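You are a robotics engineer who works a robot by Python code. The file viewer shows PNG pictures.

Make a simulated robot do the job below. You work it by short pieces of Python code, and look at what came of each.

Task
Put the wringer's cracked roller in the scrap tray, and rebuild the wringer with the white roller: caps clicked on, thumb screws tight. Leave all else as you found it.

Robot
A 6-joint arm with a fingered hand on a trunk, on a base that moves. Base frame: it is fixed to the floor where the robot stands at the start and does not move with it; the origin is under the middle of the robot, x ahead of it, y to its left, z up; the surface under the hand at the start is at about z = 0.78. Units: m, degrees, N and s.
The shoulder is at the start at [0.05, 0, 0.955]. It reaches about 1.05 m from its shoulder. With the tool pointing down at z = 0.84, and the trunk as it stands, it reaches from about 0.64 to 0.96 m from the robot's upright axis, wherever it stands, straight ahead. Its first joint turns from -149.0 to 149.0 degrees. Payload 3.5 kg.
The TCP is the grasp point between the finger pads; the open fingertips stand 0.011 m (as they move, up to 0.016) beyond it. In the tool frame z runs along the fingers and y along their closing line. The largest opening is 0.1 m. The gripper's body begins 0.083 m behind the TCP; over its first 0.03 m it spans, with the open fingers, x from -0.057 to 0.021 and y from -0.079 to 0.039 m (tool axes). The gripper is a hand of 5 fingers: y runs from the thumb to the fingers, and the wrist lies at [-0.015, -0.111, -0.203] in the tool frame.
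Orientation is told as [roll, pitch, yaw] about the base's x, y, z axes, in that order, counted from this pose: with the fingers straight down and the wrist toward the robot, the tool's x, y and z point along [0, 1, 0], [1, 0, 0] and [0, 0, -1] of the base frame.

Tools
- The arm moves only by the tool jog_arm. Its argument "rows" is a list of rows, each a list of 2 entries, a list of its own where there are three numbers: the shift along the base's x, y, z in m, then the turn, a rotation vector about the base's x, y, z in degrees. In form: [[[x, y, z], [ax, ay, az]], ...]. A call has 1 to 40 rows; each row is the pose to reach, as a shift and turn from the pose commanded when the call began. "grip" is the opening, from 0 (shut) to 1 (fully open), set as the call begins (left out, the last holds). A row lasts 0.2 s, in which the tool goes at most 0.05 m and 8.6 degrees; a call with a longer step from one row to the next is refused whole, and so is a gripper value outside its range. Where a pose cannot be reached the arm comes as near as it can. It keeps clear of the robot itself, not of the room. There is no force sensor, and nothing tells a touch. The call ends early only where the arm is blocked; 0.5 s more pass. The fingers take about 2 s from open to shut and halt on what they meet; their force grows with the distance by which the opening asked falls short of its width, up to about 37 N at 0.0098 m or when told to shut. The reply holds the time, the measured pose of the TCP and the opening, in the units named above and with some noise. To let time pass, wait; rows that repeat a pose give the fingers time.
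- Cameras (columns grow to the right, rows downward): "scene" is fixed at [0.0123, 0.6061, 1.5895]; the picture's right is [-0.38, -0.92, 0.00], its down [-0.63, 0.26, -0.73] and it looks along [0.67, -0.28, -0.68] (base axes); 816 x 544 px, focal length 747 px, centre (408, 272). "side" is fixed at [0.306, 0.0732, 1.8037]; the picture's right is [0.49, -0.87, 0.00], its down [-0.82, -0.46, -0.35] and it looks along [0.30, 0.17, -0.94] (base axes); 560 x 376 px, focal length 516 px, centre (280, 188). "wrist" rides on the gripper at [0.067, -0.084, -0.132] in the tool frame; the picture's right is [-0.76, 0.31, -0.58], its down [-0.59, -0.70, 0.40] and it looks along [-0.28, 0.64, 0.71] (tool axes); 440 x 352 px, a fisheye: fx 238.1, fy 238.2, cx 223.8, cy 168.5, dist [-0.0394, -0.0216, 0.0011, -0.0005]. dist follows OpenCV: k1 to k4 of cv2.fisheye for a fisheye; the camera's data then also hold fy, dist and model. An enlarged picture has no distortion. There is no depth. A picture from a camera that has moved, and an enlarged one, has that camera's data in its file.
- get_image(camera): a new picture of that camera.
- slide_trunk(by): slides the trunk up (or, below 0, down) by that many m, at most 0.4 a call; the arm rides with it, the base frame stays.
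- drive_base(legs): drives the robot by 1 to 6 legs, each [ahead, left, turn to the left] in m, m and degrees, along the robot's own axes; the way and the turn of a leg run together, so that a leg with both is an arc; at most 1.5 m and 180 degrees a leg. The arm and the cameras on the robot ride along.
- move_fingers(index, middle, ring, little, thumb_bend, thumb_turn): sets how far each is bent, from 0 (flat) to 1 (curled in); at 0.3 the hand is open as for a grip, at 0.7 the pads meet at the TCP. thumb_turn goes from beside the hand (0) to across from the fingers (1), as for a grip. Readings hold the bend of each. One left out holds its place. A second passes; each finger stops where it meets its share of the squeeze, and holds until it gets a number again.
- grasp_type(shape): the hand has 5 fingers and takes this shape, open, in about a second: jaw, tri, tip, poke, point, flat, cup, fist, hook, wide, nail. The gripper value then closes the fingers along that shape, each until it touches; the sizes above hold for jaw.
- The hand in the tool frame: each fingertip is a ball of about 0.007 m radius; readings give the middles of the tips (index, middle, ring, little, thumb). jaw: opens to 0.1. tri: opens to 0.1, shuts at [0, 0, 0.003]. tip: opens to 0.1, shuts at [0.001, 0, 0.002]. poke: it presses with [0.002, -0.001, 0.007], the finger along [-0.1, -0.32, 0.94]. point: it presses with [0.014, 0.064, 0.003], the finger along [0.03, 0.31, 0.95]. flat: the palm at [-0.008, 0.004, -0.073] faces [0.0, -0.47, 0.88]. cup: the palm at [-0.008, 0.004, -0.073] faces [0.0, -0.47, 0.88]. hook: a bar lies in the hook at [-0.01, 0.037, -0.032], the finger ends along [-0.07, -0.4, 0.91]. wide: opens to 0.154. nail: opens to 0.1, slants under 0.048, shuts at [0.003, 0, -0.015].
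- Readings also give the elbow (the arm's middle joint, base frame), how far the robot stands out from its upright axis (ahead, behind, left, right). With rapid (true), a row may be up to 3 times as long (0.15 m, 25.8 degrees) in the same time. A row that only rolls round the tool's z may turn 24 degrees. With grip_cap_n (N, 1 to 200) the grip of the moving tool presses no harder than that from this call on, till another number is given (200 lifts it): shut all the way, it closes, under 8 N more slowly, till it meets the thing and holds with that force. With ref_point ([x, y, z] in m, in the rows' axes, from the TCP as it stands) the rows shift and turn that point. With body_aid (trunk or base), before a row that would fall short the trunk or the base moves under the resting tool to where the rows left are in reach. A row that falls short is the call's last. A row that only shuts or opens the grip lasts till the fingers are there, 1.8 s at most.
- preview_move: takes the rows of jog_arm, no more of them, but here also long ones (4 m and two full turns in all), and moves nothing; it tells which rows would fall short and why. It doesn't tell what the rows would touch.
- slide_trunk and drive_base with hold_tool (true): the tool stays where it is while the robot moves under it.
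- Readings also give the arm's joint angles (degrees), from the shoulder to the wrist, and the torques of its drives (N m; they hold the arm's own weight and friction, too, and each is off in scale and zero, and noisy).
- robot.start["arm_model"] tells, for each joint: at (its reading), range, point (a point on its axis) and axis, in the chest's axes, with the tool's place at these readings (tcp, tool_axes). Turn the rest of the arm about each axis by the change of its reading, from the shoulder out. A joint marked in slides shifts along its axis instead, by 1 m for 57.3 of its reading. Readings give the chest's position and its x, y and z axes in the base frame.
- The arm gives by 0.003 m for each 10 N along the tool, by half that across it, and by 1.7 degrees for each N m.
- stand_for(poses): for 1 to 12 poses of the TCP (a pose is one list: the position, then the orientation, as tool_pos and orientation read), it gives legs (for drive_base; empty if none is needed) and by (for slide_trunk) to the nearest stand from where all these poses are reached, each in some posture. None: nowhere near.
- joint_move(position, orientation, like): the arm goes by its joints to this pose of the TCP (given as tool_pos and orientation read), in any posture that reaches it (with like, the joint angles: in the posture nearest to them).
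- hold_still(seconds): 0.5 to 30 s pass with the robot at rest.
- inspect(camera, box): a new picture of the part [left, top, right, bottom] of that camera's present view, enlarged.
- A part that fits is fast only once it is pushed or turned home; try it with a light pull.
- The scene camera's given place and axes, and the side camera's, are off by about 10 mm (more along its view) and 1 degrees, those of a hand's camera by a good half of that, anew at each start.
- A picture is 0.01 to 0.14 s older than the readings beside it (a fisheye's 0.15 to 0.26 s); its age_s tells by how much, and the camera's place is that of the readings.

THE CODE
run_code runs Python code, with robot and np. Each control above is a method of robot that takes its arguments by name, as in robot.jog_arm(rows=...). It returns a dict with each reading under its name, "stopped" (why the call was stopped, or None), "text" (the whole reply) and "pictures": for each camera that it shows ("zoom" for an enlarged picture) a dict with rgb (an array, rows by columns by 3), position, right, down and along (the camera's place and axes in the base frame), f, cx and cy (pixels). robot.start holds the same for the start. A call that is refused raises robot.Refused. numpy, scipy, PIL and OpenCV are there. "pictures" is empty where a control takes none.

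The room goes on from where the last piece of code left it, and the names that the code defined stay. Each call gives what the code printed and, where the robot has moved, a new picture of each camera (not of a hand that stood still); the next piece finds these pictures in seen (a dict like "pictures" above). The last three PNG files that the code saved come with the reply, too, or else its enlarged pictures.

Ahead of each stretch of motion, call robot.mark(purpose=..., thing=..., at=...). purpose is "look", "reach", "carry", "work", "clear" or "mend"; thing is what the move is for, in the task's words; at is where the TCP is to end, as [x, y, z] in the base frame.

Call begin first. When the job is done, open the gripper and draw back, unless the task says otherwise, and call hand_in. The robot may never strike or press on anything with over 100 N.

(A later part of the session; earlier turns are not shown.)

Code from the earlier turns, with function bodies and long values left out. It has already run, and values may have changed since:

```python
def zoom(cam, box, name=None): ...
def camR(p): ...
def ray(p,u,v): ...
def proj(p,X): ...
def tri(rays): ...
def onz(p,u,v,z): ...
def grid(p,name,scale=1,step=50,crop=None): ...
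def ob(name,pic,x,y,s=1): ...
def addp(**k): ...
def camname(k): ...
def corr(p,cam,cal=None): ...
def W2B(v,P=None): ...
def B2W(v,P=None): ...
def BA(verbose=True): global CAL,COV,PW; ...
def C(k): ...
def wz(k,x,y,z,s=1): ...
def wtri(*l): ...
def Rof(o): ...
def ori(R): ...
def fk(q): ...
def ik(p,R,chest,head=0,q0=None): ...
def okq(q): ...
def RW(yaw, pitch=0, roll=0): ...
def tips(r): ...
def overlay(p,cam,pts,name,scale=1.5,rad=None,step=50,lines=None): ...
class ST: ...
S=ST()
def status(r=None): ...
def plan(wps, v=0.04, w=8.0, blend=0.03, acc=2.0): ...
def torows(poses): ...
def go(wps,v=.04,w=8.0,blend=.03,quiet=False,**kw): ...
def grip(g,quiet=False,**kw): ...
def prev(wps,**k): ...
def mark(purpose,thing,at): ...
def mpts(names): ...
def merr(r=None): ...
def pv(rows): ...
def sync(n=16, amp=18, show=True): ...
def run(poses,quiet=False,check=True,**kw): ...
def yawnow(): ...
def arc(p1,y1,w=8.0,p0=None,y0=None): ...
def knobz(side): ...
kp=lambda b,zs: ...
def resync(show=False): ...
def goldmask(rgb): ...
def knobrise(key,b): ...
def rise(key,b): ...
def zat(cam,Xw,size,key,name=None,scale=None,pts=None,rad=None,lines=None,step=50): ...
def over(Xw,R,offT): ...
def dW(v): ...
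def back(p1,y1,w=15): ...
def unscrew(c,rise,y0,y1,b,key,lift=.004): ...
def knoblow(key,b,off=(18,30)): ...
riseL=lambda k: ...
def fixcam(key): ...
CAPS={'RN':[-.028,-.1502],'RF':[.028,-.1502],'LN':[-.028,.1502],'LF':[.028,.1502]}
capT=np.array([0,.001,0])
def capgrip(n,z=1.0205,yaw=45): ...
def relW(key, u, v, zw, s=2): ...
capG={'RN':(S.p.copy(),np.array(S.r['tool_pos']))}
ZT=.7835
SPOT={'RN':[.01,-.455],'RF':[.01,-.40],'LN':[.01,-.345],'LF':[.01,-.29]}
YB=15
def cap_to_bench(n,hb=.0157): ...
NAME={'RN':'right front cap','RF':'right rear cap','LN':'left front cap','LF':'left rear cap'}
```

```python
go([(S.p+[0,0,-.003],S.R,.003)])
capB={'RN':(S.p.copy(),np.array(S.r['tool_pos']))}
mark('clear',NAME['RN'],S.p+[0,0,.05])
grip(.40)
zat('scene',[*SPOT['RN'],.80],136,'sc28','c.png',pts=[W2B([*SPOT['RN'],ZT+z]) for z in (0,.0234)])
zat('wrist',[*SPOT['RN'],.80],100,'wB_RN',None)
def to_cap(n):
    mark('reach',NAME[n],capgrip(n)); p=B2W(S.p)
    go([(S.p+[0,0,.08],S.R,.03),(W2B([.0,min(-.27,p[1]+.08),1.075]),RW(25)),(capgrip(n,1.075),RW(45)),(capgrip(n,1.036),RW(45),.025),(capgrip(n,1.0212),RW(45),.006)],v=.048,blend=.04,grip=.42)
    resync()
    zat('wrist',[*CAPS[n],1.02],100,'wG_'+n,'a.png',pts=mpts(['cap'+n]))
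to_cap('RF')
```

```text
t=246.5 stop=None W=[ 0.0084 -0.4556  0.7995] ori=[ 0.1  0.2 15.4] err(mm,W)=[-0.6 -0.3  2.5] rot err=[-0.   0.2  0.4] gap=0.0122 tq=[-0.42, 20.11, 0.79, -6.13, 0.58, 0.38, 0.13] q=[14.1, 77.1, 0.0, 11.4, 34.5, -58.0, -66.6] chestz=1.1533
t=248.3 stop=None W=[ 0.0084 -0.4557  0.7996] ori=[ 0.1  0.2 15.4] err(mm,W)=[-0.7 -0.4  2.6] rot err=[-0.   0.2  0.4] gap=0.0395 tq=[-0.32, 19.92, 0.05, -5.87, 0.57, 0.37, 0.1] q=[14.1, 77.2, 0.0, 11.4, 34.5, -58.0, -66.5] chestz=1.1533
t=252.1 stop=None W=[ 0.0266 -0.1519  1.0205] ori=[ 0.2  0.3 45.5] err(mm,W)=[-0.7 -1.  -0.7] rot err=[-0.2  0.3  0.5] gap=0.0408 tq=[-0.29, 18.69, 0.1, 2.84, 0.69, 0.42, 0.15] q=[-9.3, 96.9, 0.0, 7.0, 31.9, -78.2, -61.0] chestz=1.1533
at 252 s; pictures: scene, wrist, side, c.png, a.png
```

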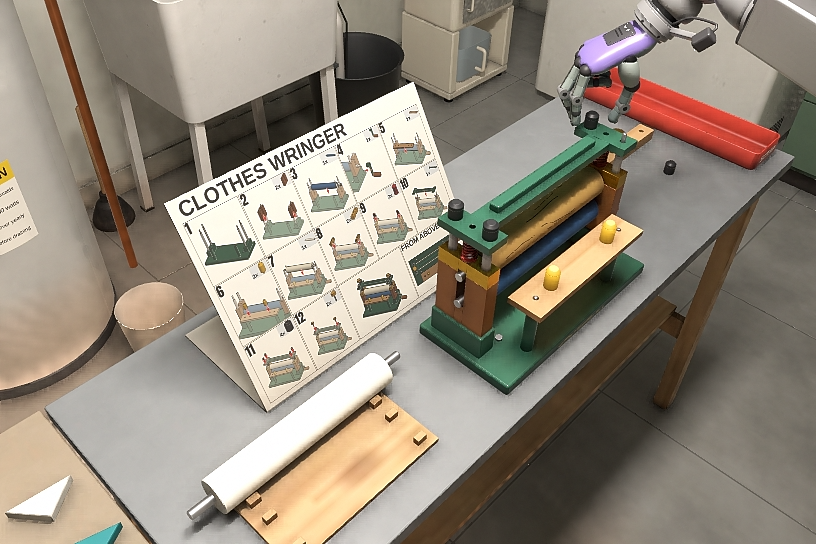

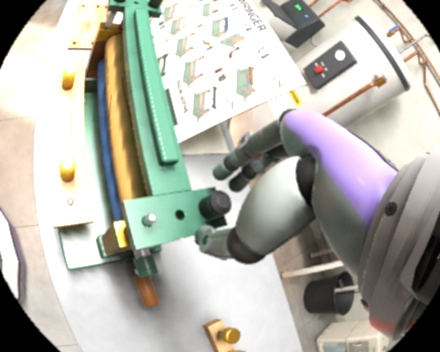

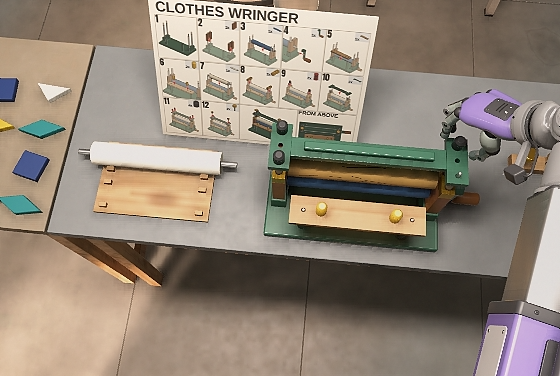

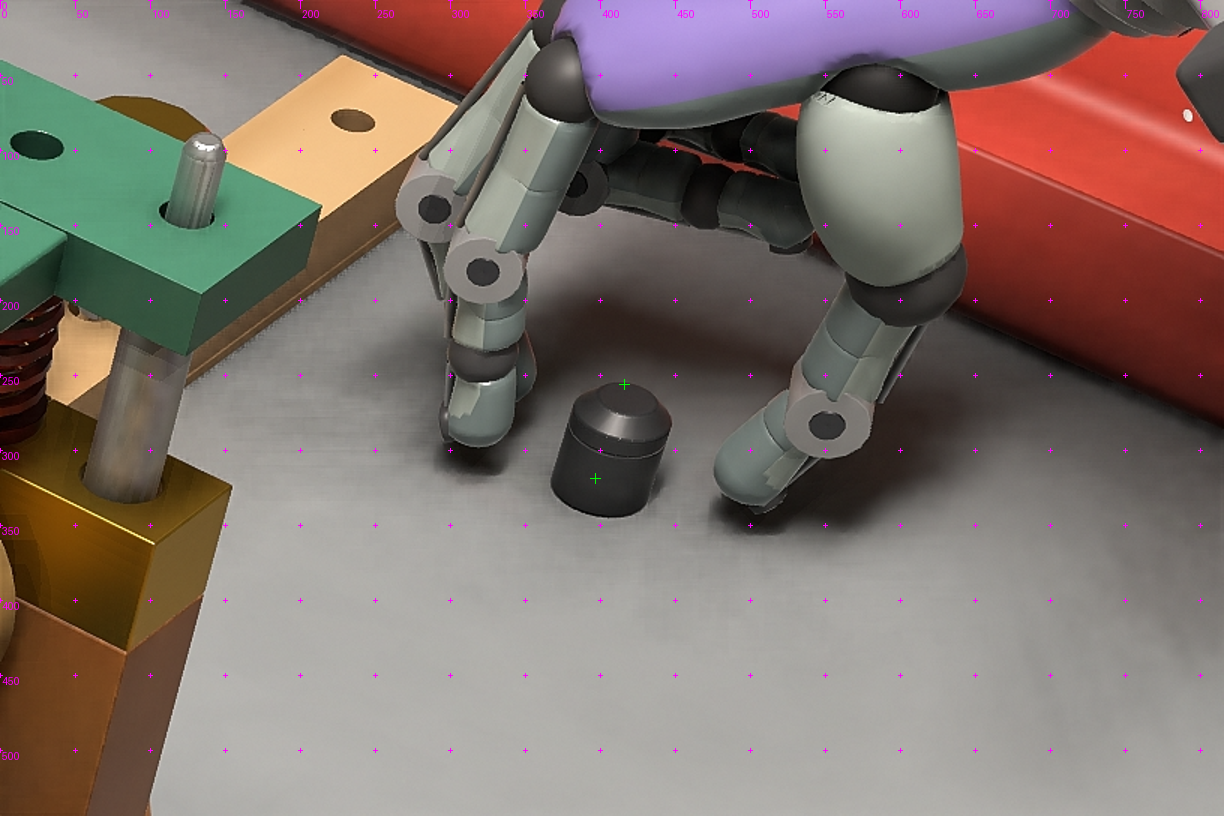

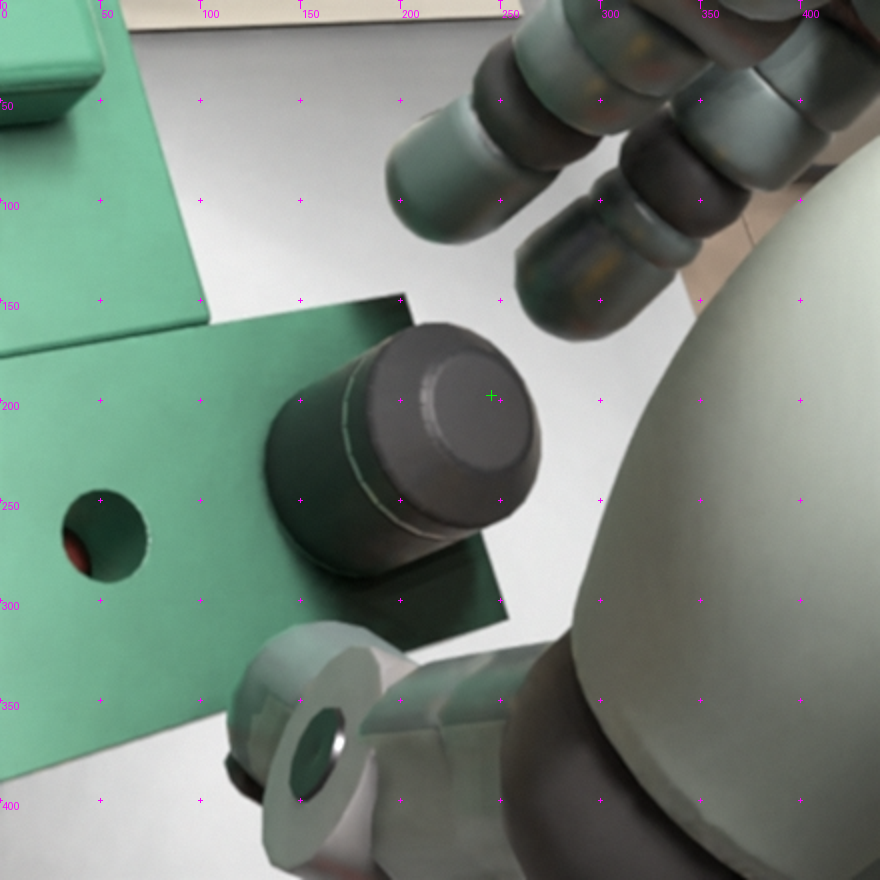

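```python
ZT=.7805
def cap_pull(n,u,v,F=14):
    d=relW('wG_'+n,u,v,PW['zc']); want=B2W(S.R@capT)-B2W([0,0,0]); print('rel',d)
    c=(d-want)*[1,1,0]
    mark('work',NAME[n],S.p+[0,0,.04])
    if np.linalg.norm(c)>.0012: run([(S.p+dW(c),RW(45))]*3,grip=0.0,grip_cap_n=F,quiet=True)
    grip(0.0,grip_cap_n=F); print(S.r['fingertips'])
    capG[n]=(S.p.copy(),np.array(S.r['tool_pos']))
    go([(S.p+[0,0,.009],S.R,.003)]); print(S.r['fingertips'])
    zat('scene',[*CAPS[n],1.03],136,'scP'+n,'b.png',pts=[W2B([*CAPS[n],PW['zc']+z]) for z in (0,.009)])
cap_pull('RF',482,411)
```

```text
rel [-0.0003  0.0007  0.0074]
t=254.0 stop=None W=[ 0.0267 -0.1514  1.0205] ori=[ 0.2  0.3 45.6] err(mm,W)=[-0.5 -0.5 -0.7] rot err=[0.  0.  0.1] gap=0.0127 tq=[0.15, 19.05, 0.47, 2.69, 0.24, 0.46, 0.06] q=[-9.3, 96.9, 0.0, 7.0, 31.9, -78.2, -60.9] chestz=1.1532
[[0.0085, 0.0129, 0.0039], [-0.0083, 0.0145, 0.0045], [-0.0231, -0.0181, -0.0475], [-0.0313, -0.0169, -0.0559], [0.0005, -0.0135, 0.0025]]
t=255.3 stop=None W=[ 0.0262 -0.1515  1.0297] ori=[ 0.1  0.3 45.5] err(mm,W)=[-1.  -0.6 -0.5] rot err=[-0.  -0.1  0. ] gap=0.014 tq=[-0.64, 18.6, 0.67, 2.15, 0.77, 0.33, 0.13] q=[-9.4, 97.7, 0.0, 7.0, 31.8, -78.9, -60.4] chestz=1.1533
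[[0.0095, 0.0129, 0.0033], [-0.0083, 0.0145, 0.0045], [-0.0224, -0.02, -0.0555], [-0.0322, -0.0171, -0.0632], [0.0006, -0.0125, 0.0014]]
at 255 s; pictures: scene, wrist, side, b.png
```

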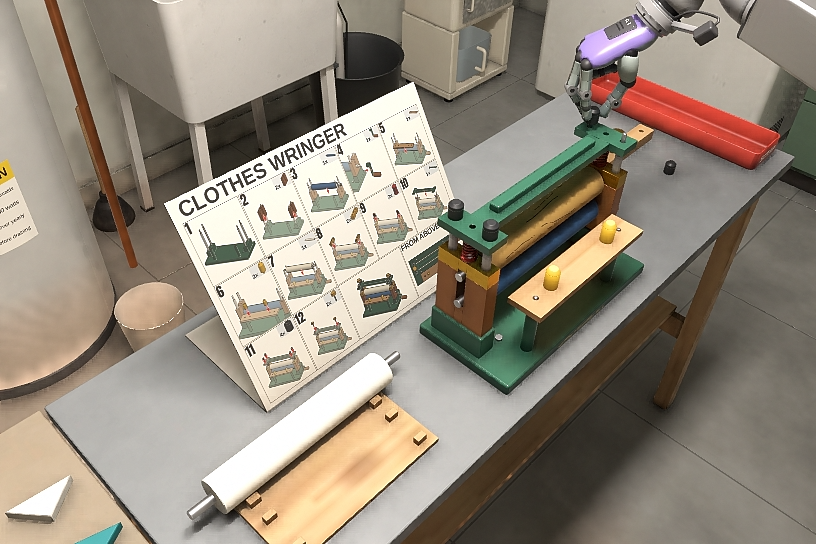

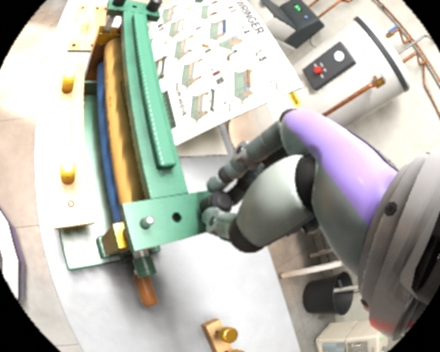

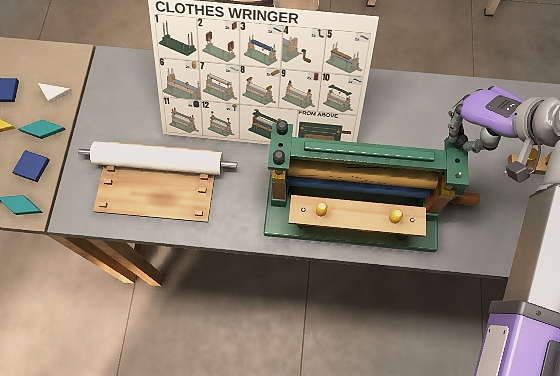

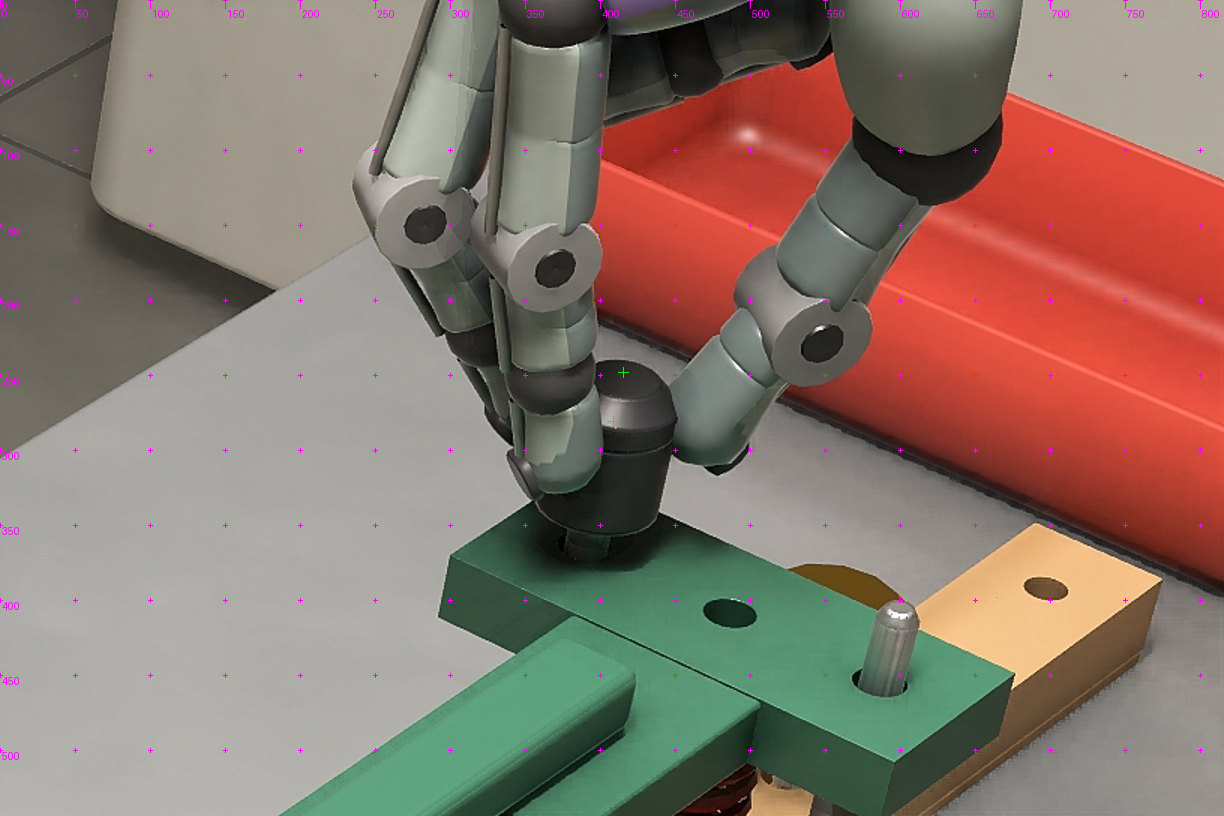

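```python
def cap_down(n,hb=.017):
    cap_to_bench(n,hb-.0015)
    dz=S.r['tool_pos'][2]-(ZT+hb)
    if dz>.0015: go([(S.p+[0,0,-dz],S.R,.003)])
    capB[n]=(S.p.copy(),np.array(S.r['tool_pos']))
    zat('scene',[*SPOT[n],.80],136,'scB0'+n,None)
    mark('clear',NAME[n],S.p+[0,0,.05])
    grip(.40)
    zat('scene',[*SPOT[n],.80],136,'scB'+n,'c.png',pts=[W2B([*SPOT[n],ZT+z]) for z in (0,.0234)])
    zat('wrist',[*SPOT[n],.80],100,'wB_'+n,None)
cap_down('RF')
to_cap('LN')
```

```text
t=259.0 stop=None W=[ 0.0088 -0.4     0.7983] ori=[-0.1 -0.2 14.6] err(mm,W)=[-0.3  0.2  1.5] rot err=[ 0.  -0.2 -0.4] gap=0.014 tq=[-0.67, 17.43, 0.83, -6.19, 0.33, 0.31, 0.08] q=[10.1, 76.4, 0.0, 9.5, 33.4, -54.6, -62.5] chestz=1.1529
t=260.7 stop=None W=[ 0.0102 -0.4005  0.7974] ori=[ 0.1 -0.1 14.7] err(mm,W)=[ 1.2 -0.3  0.6] rot err=[ 0.1 -0.  -0.3] gap=0.0415 tq=[-0.32, 19.33, 0.18, -6.46, 0.59, 0.46, 0.05] q=[10.1, 76.4, 0.0, 9.6, 33.4, -54.6, -62.6] chestz=1.1528
t=265.6 stop=None W=[-0.0279  0.1483  1.0212] ori=[ 0.1  0.  44.9] err(mm,W)=[ 0.8 -1.2  0. ] rot err=[ 0.   0.1 -0.1] gap=0.0429 tq=[0.36, 16.79, -0.02, 2.63, 0.41, 0.68, 0.0] q=[-39.8, 97.5, 0.0, 4.0, 18.5, -65.0, -31.4] chestz=1.1537
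at 266 s; pictures: scene, wrist, side, c.png, a.png
```

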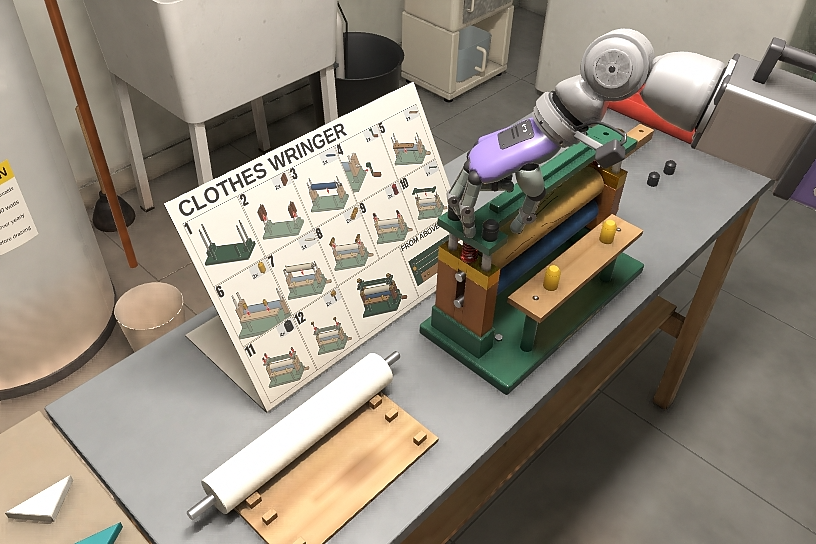

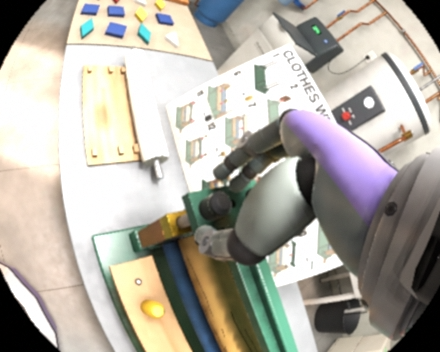

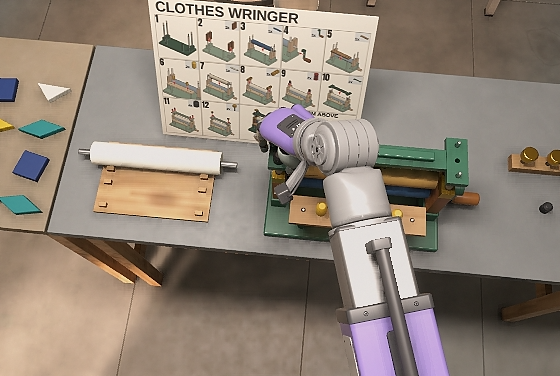

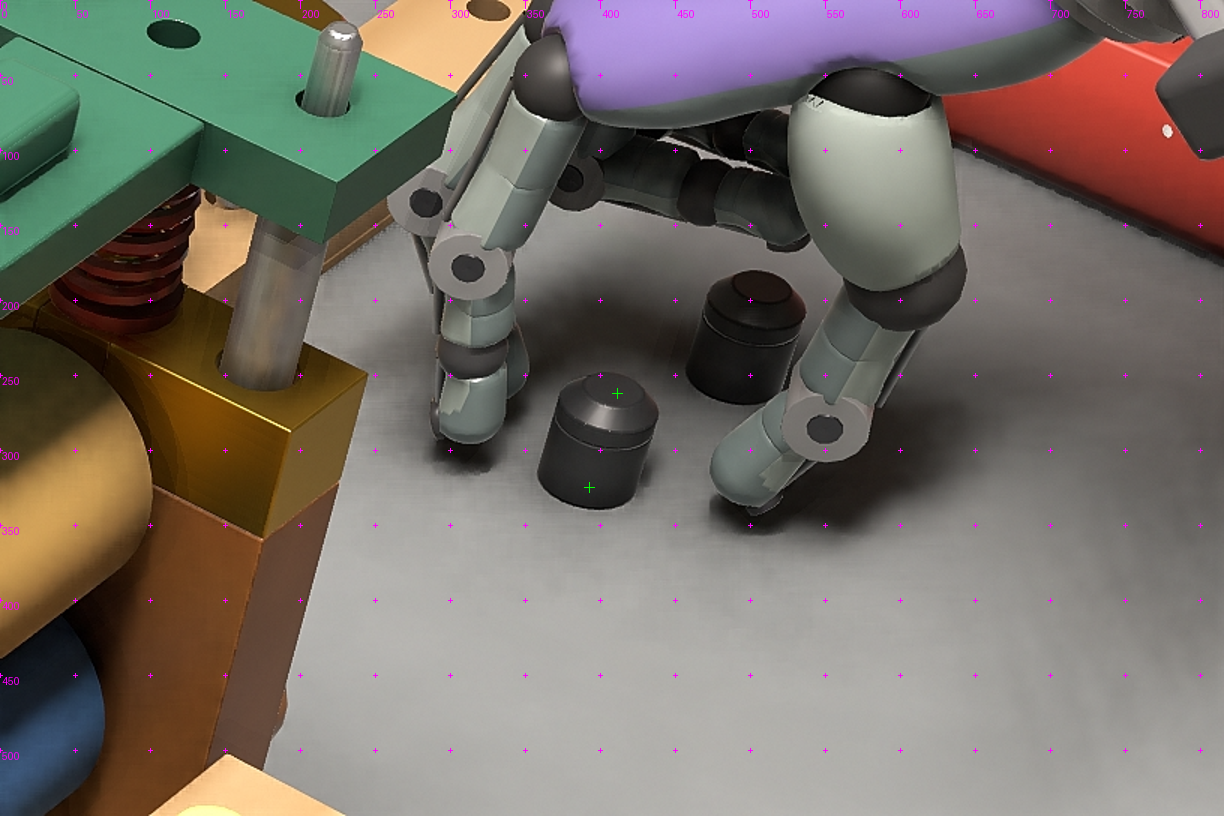

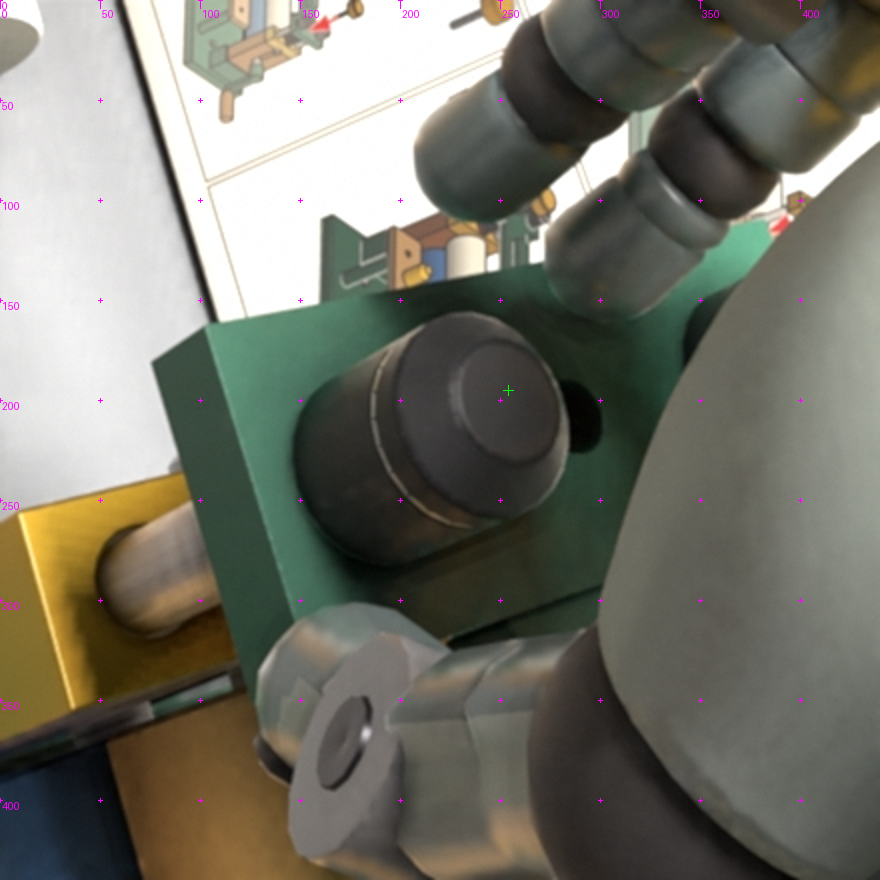

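```python
cap_pull('LN',508,400)
```

```text
rel [-0.      0.0002  0.0064]
t=267.5 stop=None W=[-0.028   0.1481  1.0211] ori=[ 0.   0.1 44.9] err(mm,W)=[ 0.6 -1.5  0. ] rot err=[-0.1 -0.1  0. ] gap=0.016 tq=[-0.42, 17.29, 0.47, 3.5, 0.51, 0.97, 0.06] q=[-39.8, 97.5, 0.0, 4.0, 18.4, -65.0, -31.4] chestz=1.1537
[[0.0087, 0.0141, 0.0041], [-0.009, 0.0137, 0.0024], [-0.0227, -0.0174, -0.0433], [-0.033, -0.0157, -0.0508], [-0.0004, -0.0126, 0.0022]]
t=268.8 stop=None W=[-0.0293  0.1495  1.0299] ori=[ 0.   0.  44.9] err(mm,W)=[-0.7 -0.1 -0.2] rot err=[-0.  -0.1  0. ] gap=0.0143 tq=[-1.23, 16.63, 0.09, 3.71, 0.47, 0.72, 0.06] q=[-40.0, 98.5, 0.0, 4.0, 18.2, -65.8, -31.0] chestz=1.1538
[[0.0087, 0.0133, 0.0033], [-0.009, 0.0137, 0.0024], [-0.0232, -0.0198, -0.0541], [-0.0321, -0.0174, -0.0618], [-0.0004, -0.0126, 0.0022]]
at 269 s; pictures: scene, wrist, side, b.png
```

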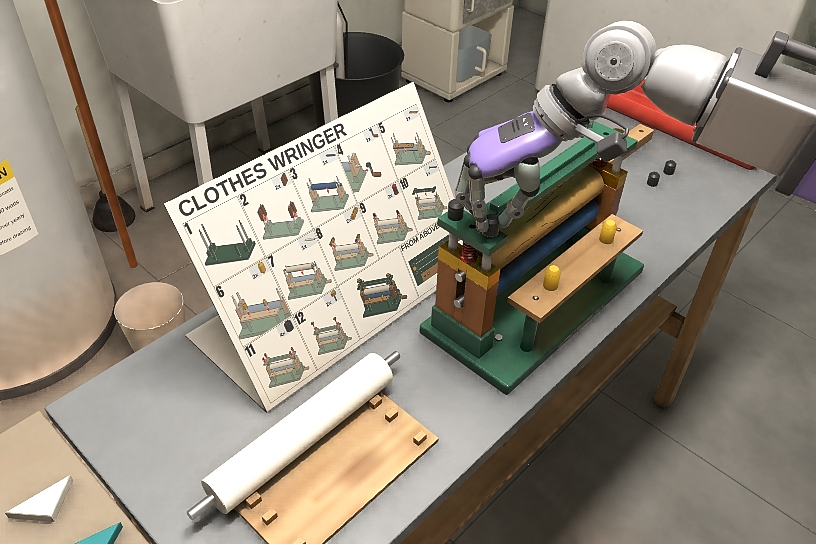

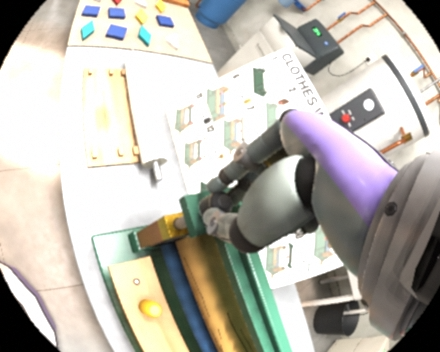

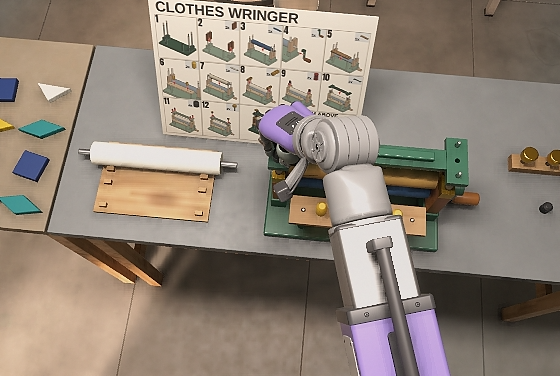

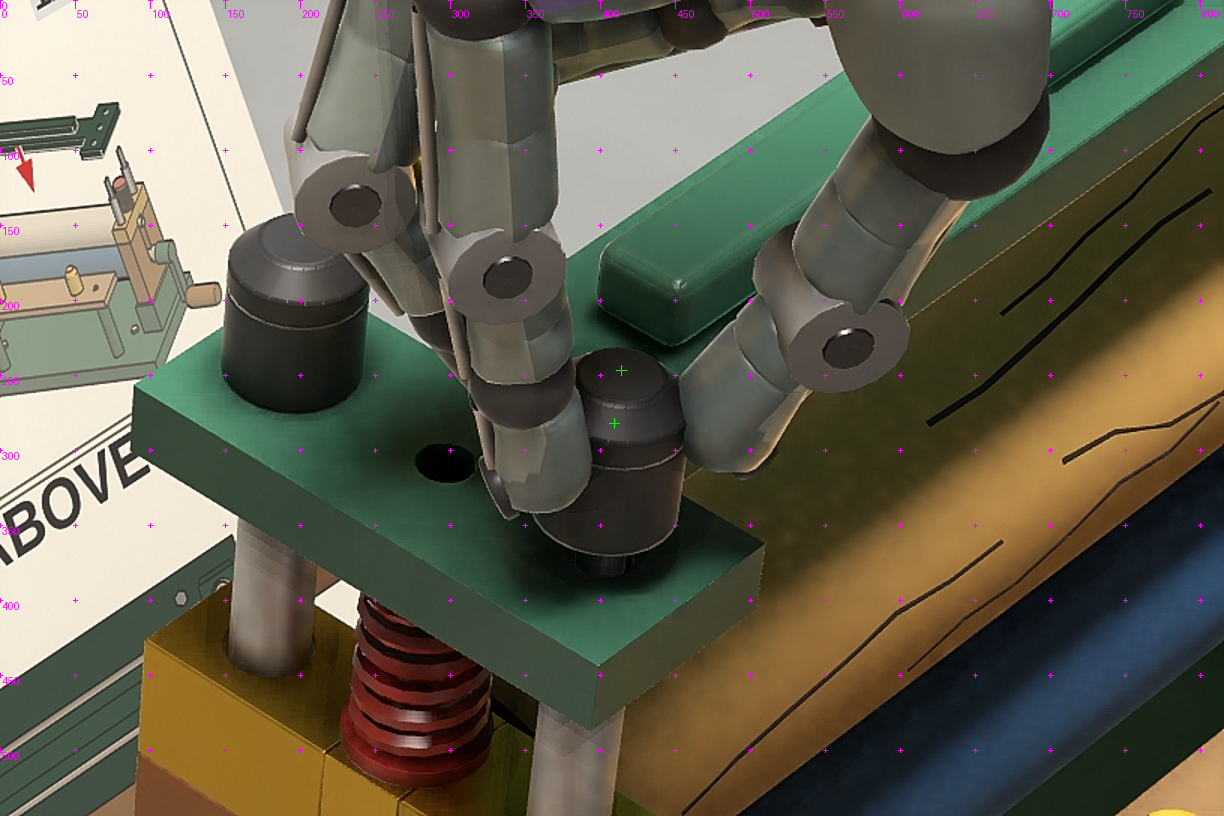

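```python
cap_down('LN',.0172)
to_cap('LF')
```

```text
t=273.4 stop=None W=[ 0.0089 -0.3462  0.799 ] ori=[-0.2 -0.2 14.7] err(mm,W)=[-0.2 -0.9  2. ] rot err=[-0.  -0.3 -0.3] gap=0.0143 tq=[-0.44, 16.17, -0.43, -5.93, 0.26, 0.4, 0.05] q=[5.8, 75.9, 0.0, 8.0, 32.1, -51.9, -58.9] chestz=1.153
t=275.1 stop=None W=[ 0.01   -0.3465  0.7973] ori=[-0.2  0.  15. ] err(mm,W)=[ 1.  -1.2  0.3] rot err=[-0.2 -0.1  0. ] gap=0.0412 tq=[-0.46, 18.99, 0.26, -6.88, 0.52, 0.51, 0.12] q=[5.8, 75.8, 0.0, 8.0, 32.1, -51.9, -58.9] chestz=1.1529
t=279.8 stop=None W=[0.0273 0.1487 1.0193] ori=[ 0.1 -0.3 44.8] err(mm,W)=[-0.  -0.8 -1.9] rot err=[ 0.3 -0.  -0.2] gap=0.0428 tq=[-0.56, 18.68, 0.34, 2.5, 0.33, 0.79, 0.1] q=[-38.3, 96.7, 0.0, 7.0, 19.7, -64.6, -33.2] chestz=1.1531
at 280 s; pictures: scene, wrist, side, c.png, a.png
```

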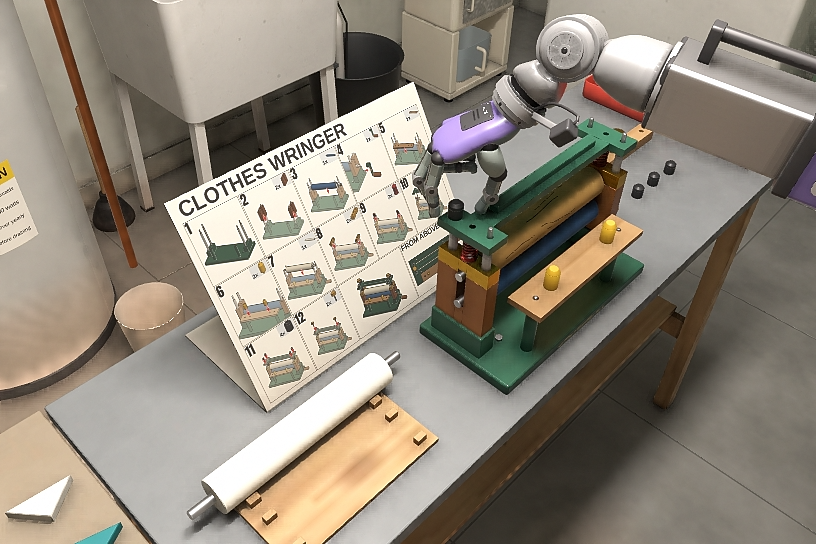

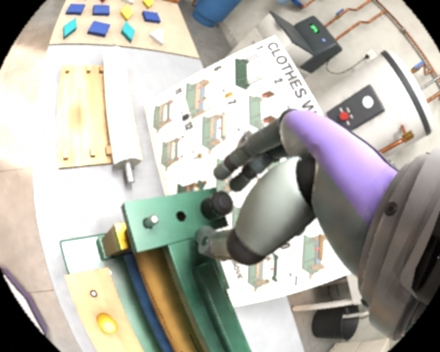

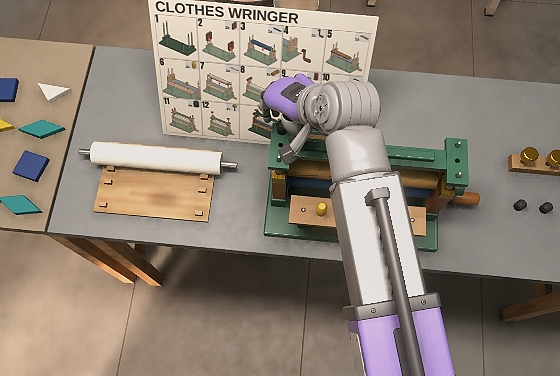

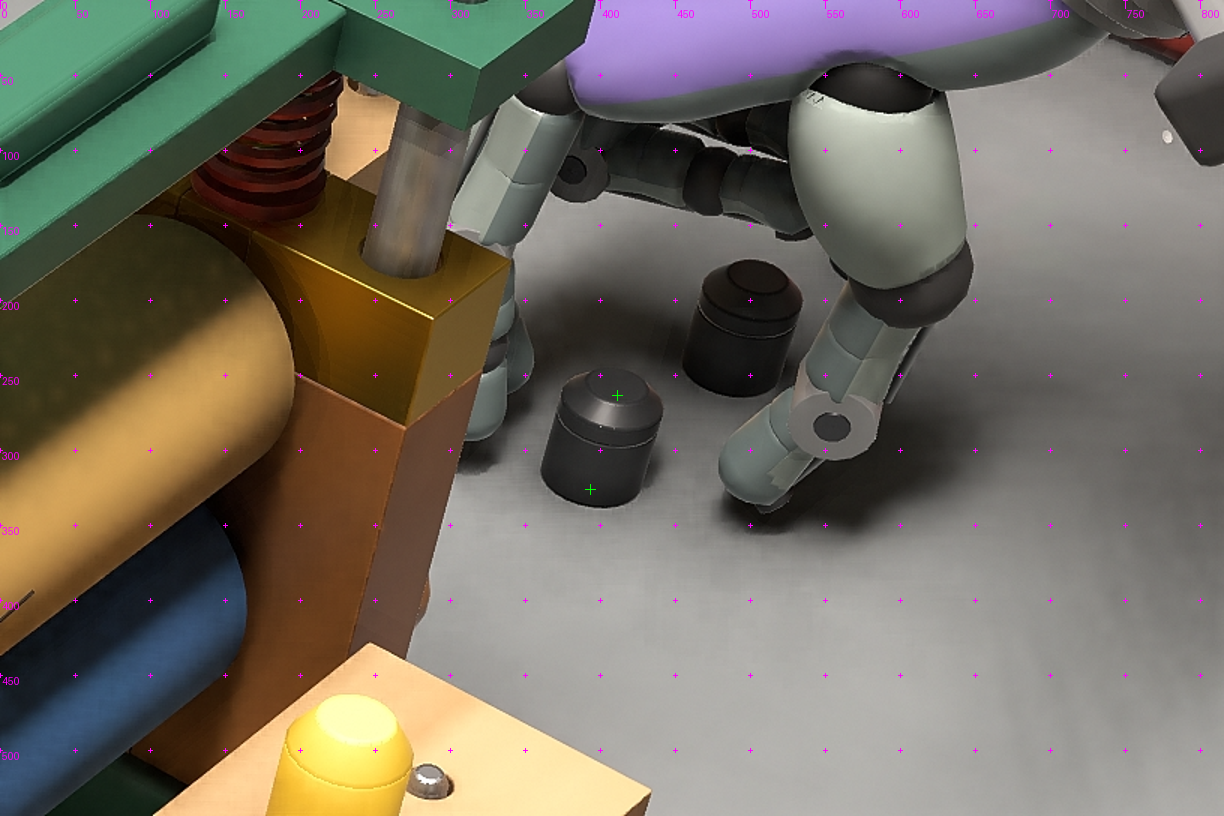

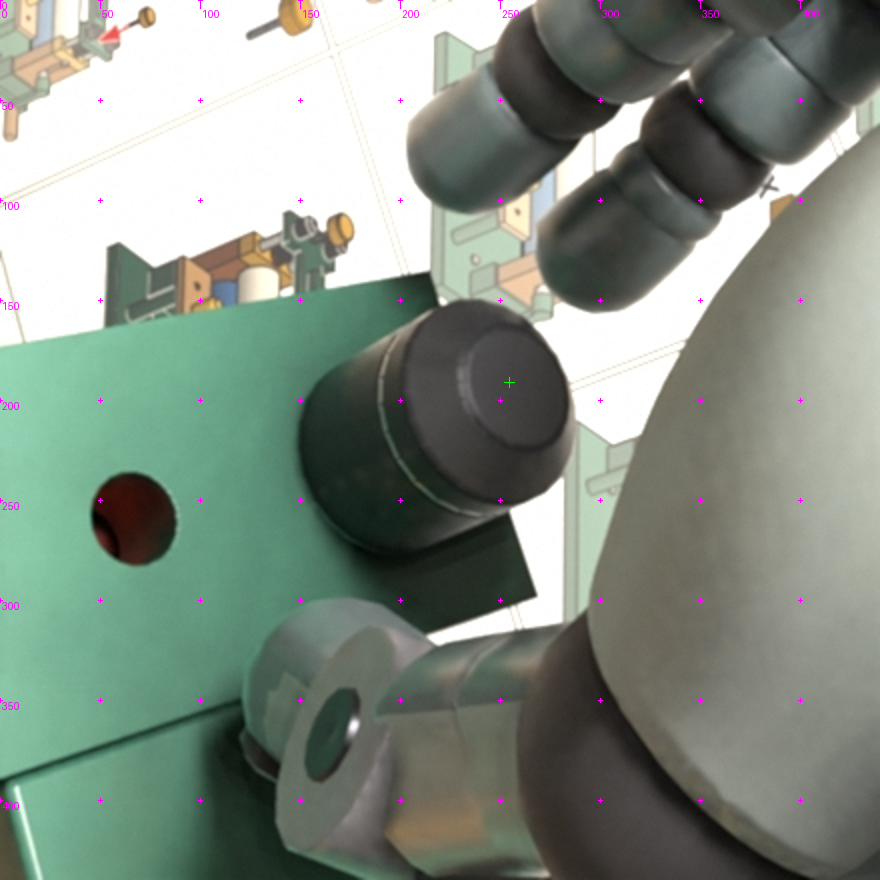

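```python
print('crank end',wtri(('siR2',990,178,2),('w1R',706,297,2)))
cap_pull('LF',518,385)
```

```text
crank end (array([ 0.0078, -0.2551,  0.8128]), array([0.5, 0.5]))
rel [0.0012 0.0001 0.0078]
t=281.7 stop=None W=[0.027  0.1484 1.019 ] ori=[ 0.1 -0.2 44.8] err(mm,W)=[-0.3 -0.8 -2.4] rot err=[-0.1  0.   0. ] gap=0.016 tq=[-0.32, 19.45, 0.71, 3.79, 0.74, 1.17, -0.04] q=[-38.3, 96.7, 0.0, 7.0, 19.7, -64.7, -33.2] chestz=1.1531
[[0.0094, 0.0138, 0.0032], [-0.009, 0.0147, 0.0027], [-0.0241, -0.0173, -0.0436], [-0.0327, -0.0165, -0.0516], [0.0002, -0.0131, 0.0025]]
t=283.0 stop=None W=[0.0281 0.1498 1.0289] ori=[ 0.1 -0.3 44.8] err(mm,W)=[ 0.7  0.6 -1.5] rot err=[-0.  0.  0.] gap=0.0119 tq=[0.13, 17.76, -0.11, 2.96, 0.37, 0.58, 0.11] q=[-38.3, 97.6, 0.0, 7.0, 19.6, -65.4, -33.0] chestz=1.1532
[[0.0086, 0.0112, 0.0031], [-0.0087, 0.0135, 0.0028], [-0.0235, -0.0202, -0.0543], [-0.0328, -0.0172, -0.0613], [0.0011, -0.0135, 0.0014]]
at 283 s; pictures: scene, wrist, side, b.png
```

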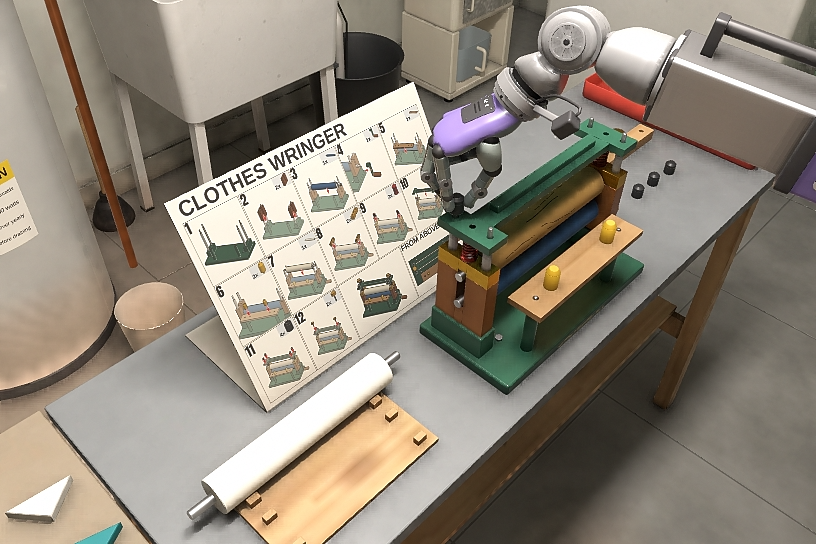

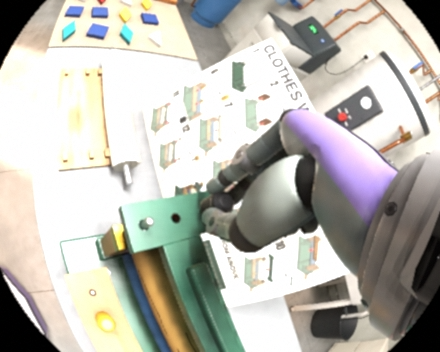

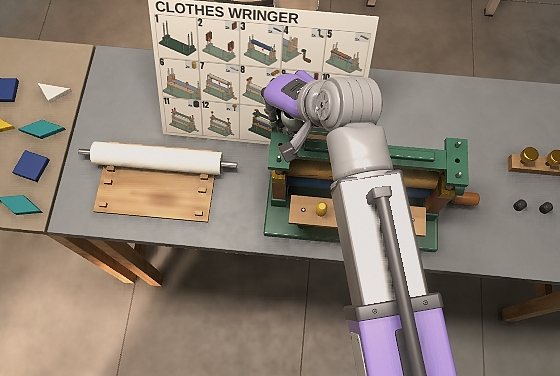

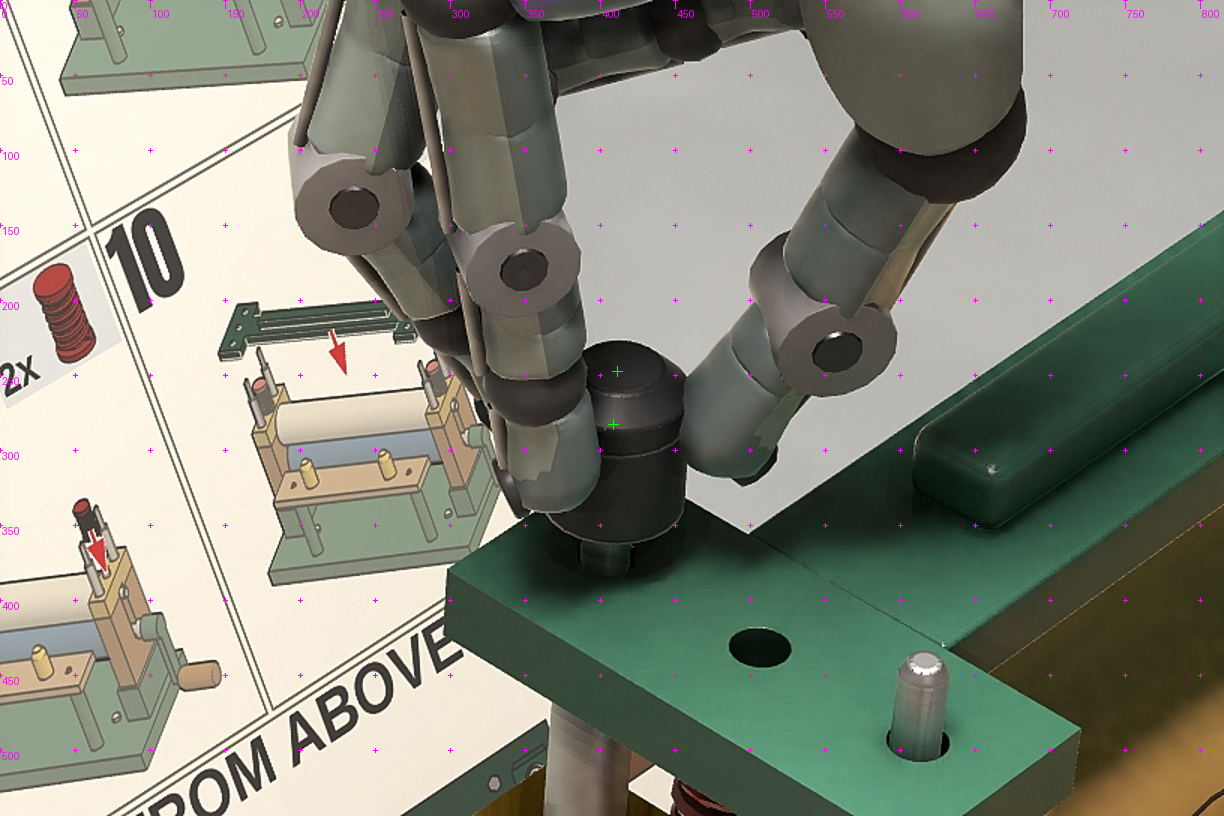

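```python
SPOT['LF']=[.01,-.298]
cap_down('LF',.0145)
barp=W2B([0,0,1.0048])
mark('reach','top bar',barp)
go([(S.p+[0,0,.08],S.R,.03),(W2B([0,-.27,1.07]),RW(10)),(W2B([0,0,1.07]),RW(0)),(W2B([0,0,1.02]),RW(0),.025),(barp,RW(0),.006)],v=.048,blend=.04,grip=.56)
resync(True)
zat('wrist',[0,0,1.0],110,'w30','a.png',pts=np.r_[W2B([[s*.0175,b,z] for s in (-1,1) for b in (0,.03) for z in (1.0047,.9932)]),tips(S.r)])
zat('scene',[0,0,1.01],136,'sc30','b.png',pts=tips(S.r),rad=.007)
print(S.r['fingertips'])
```

```text
t=287.7 stop=None W=[ 0.0093 -0.2986  0.796 ] ori=[ 0.   0.1 14.9] err(mm,W)=[ 0.3 -0.3  1.7] rot err=[-0.1  0.1 -0.1] gap=0.0112 tq=[-0.11, 16.49, 0.93, -7.08, 0.31, 0.47, 0.05] q=[1.7, 75.2, 0.0, 6.8, 30.7, -49.4, -54.9] chestz=1.1528
t=289.6 stop=None W=[ 0.0095 -0.2987  0.7955] ori=[ 0.   0.1 14.9] err(mm,W)=[ 0.5 -0.4  1.2] rot err=[-0.1  0.1 -0.1] gap=0.0404 tq=[-0.44, 17.15, 0.55, -6.92, 0.51, 0.59, 0.12] q=[1.7, 75.2, 0.0, 6.8, 30.6, -49.4, -54.9] chestz=1.1527
t=293.7 stop=None W=[0.0001 0.     1.0046] ori=[-0.3  0.4 -0.2] err(mm,W)=[ 0.1  0.  -0.2] rot err=[-0.4  0.2 -0.2] gap=0.0557 tq=[0.84, 15.07, 0.53, 1.68, -0.06, 0.92, 0.03] q=[-32.5, 96.2, 0.0, 2.2, -6.6, -60.1, 10.7] chestz=1.1537
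resync [-0.1  0.2 -0.2] [-0.4  0.2 -0.2]
[[0.0081, 0.0355, 0.0044], [-0.0082, 0.0349, 0.0039], [-0.0231, -0.0157, -0.0414], [-0.0323, -0.0163, -0.049], [0.0, -0.0354, 0.0033]]
at 294 s; pictures: scene, wrist, side, c.png, a.png, b.png
```

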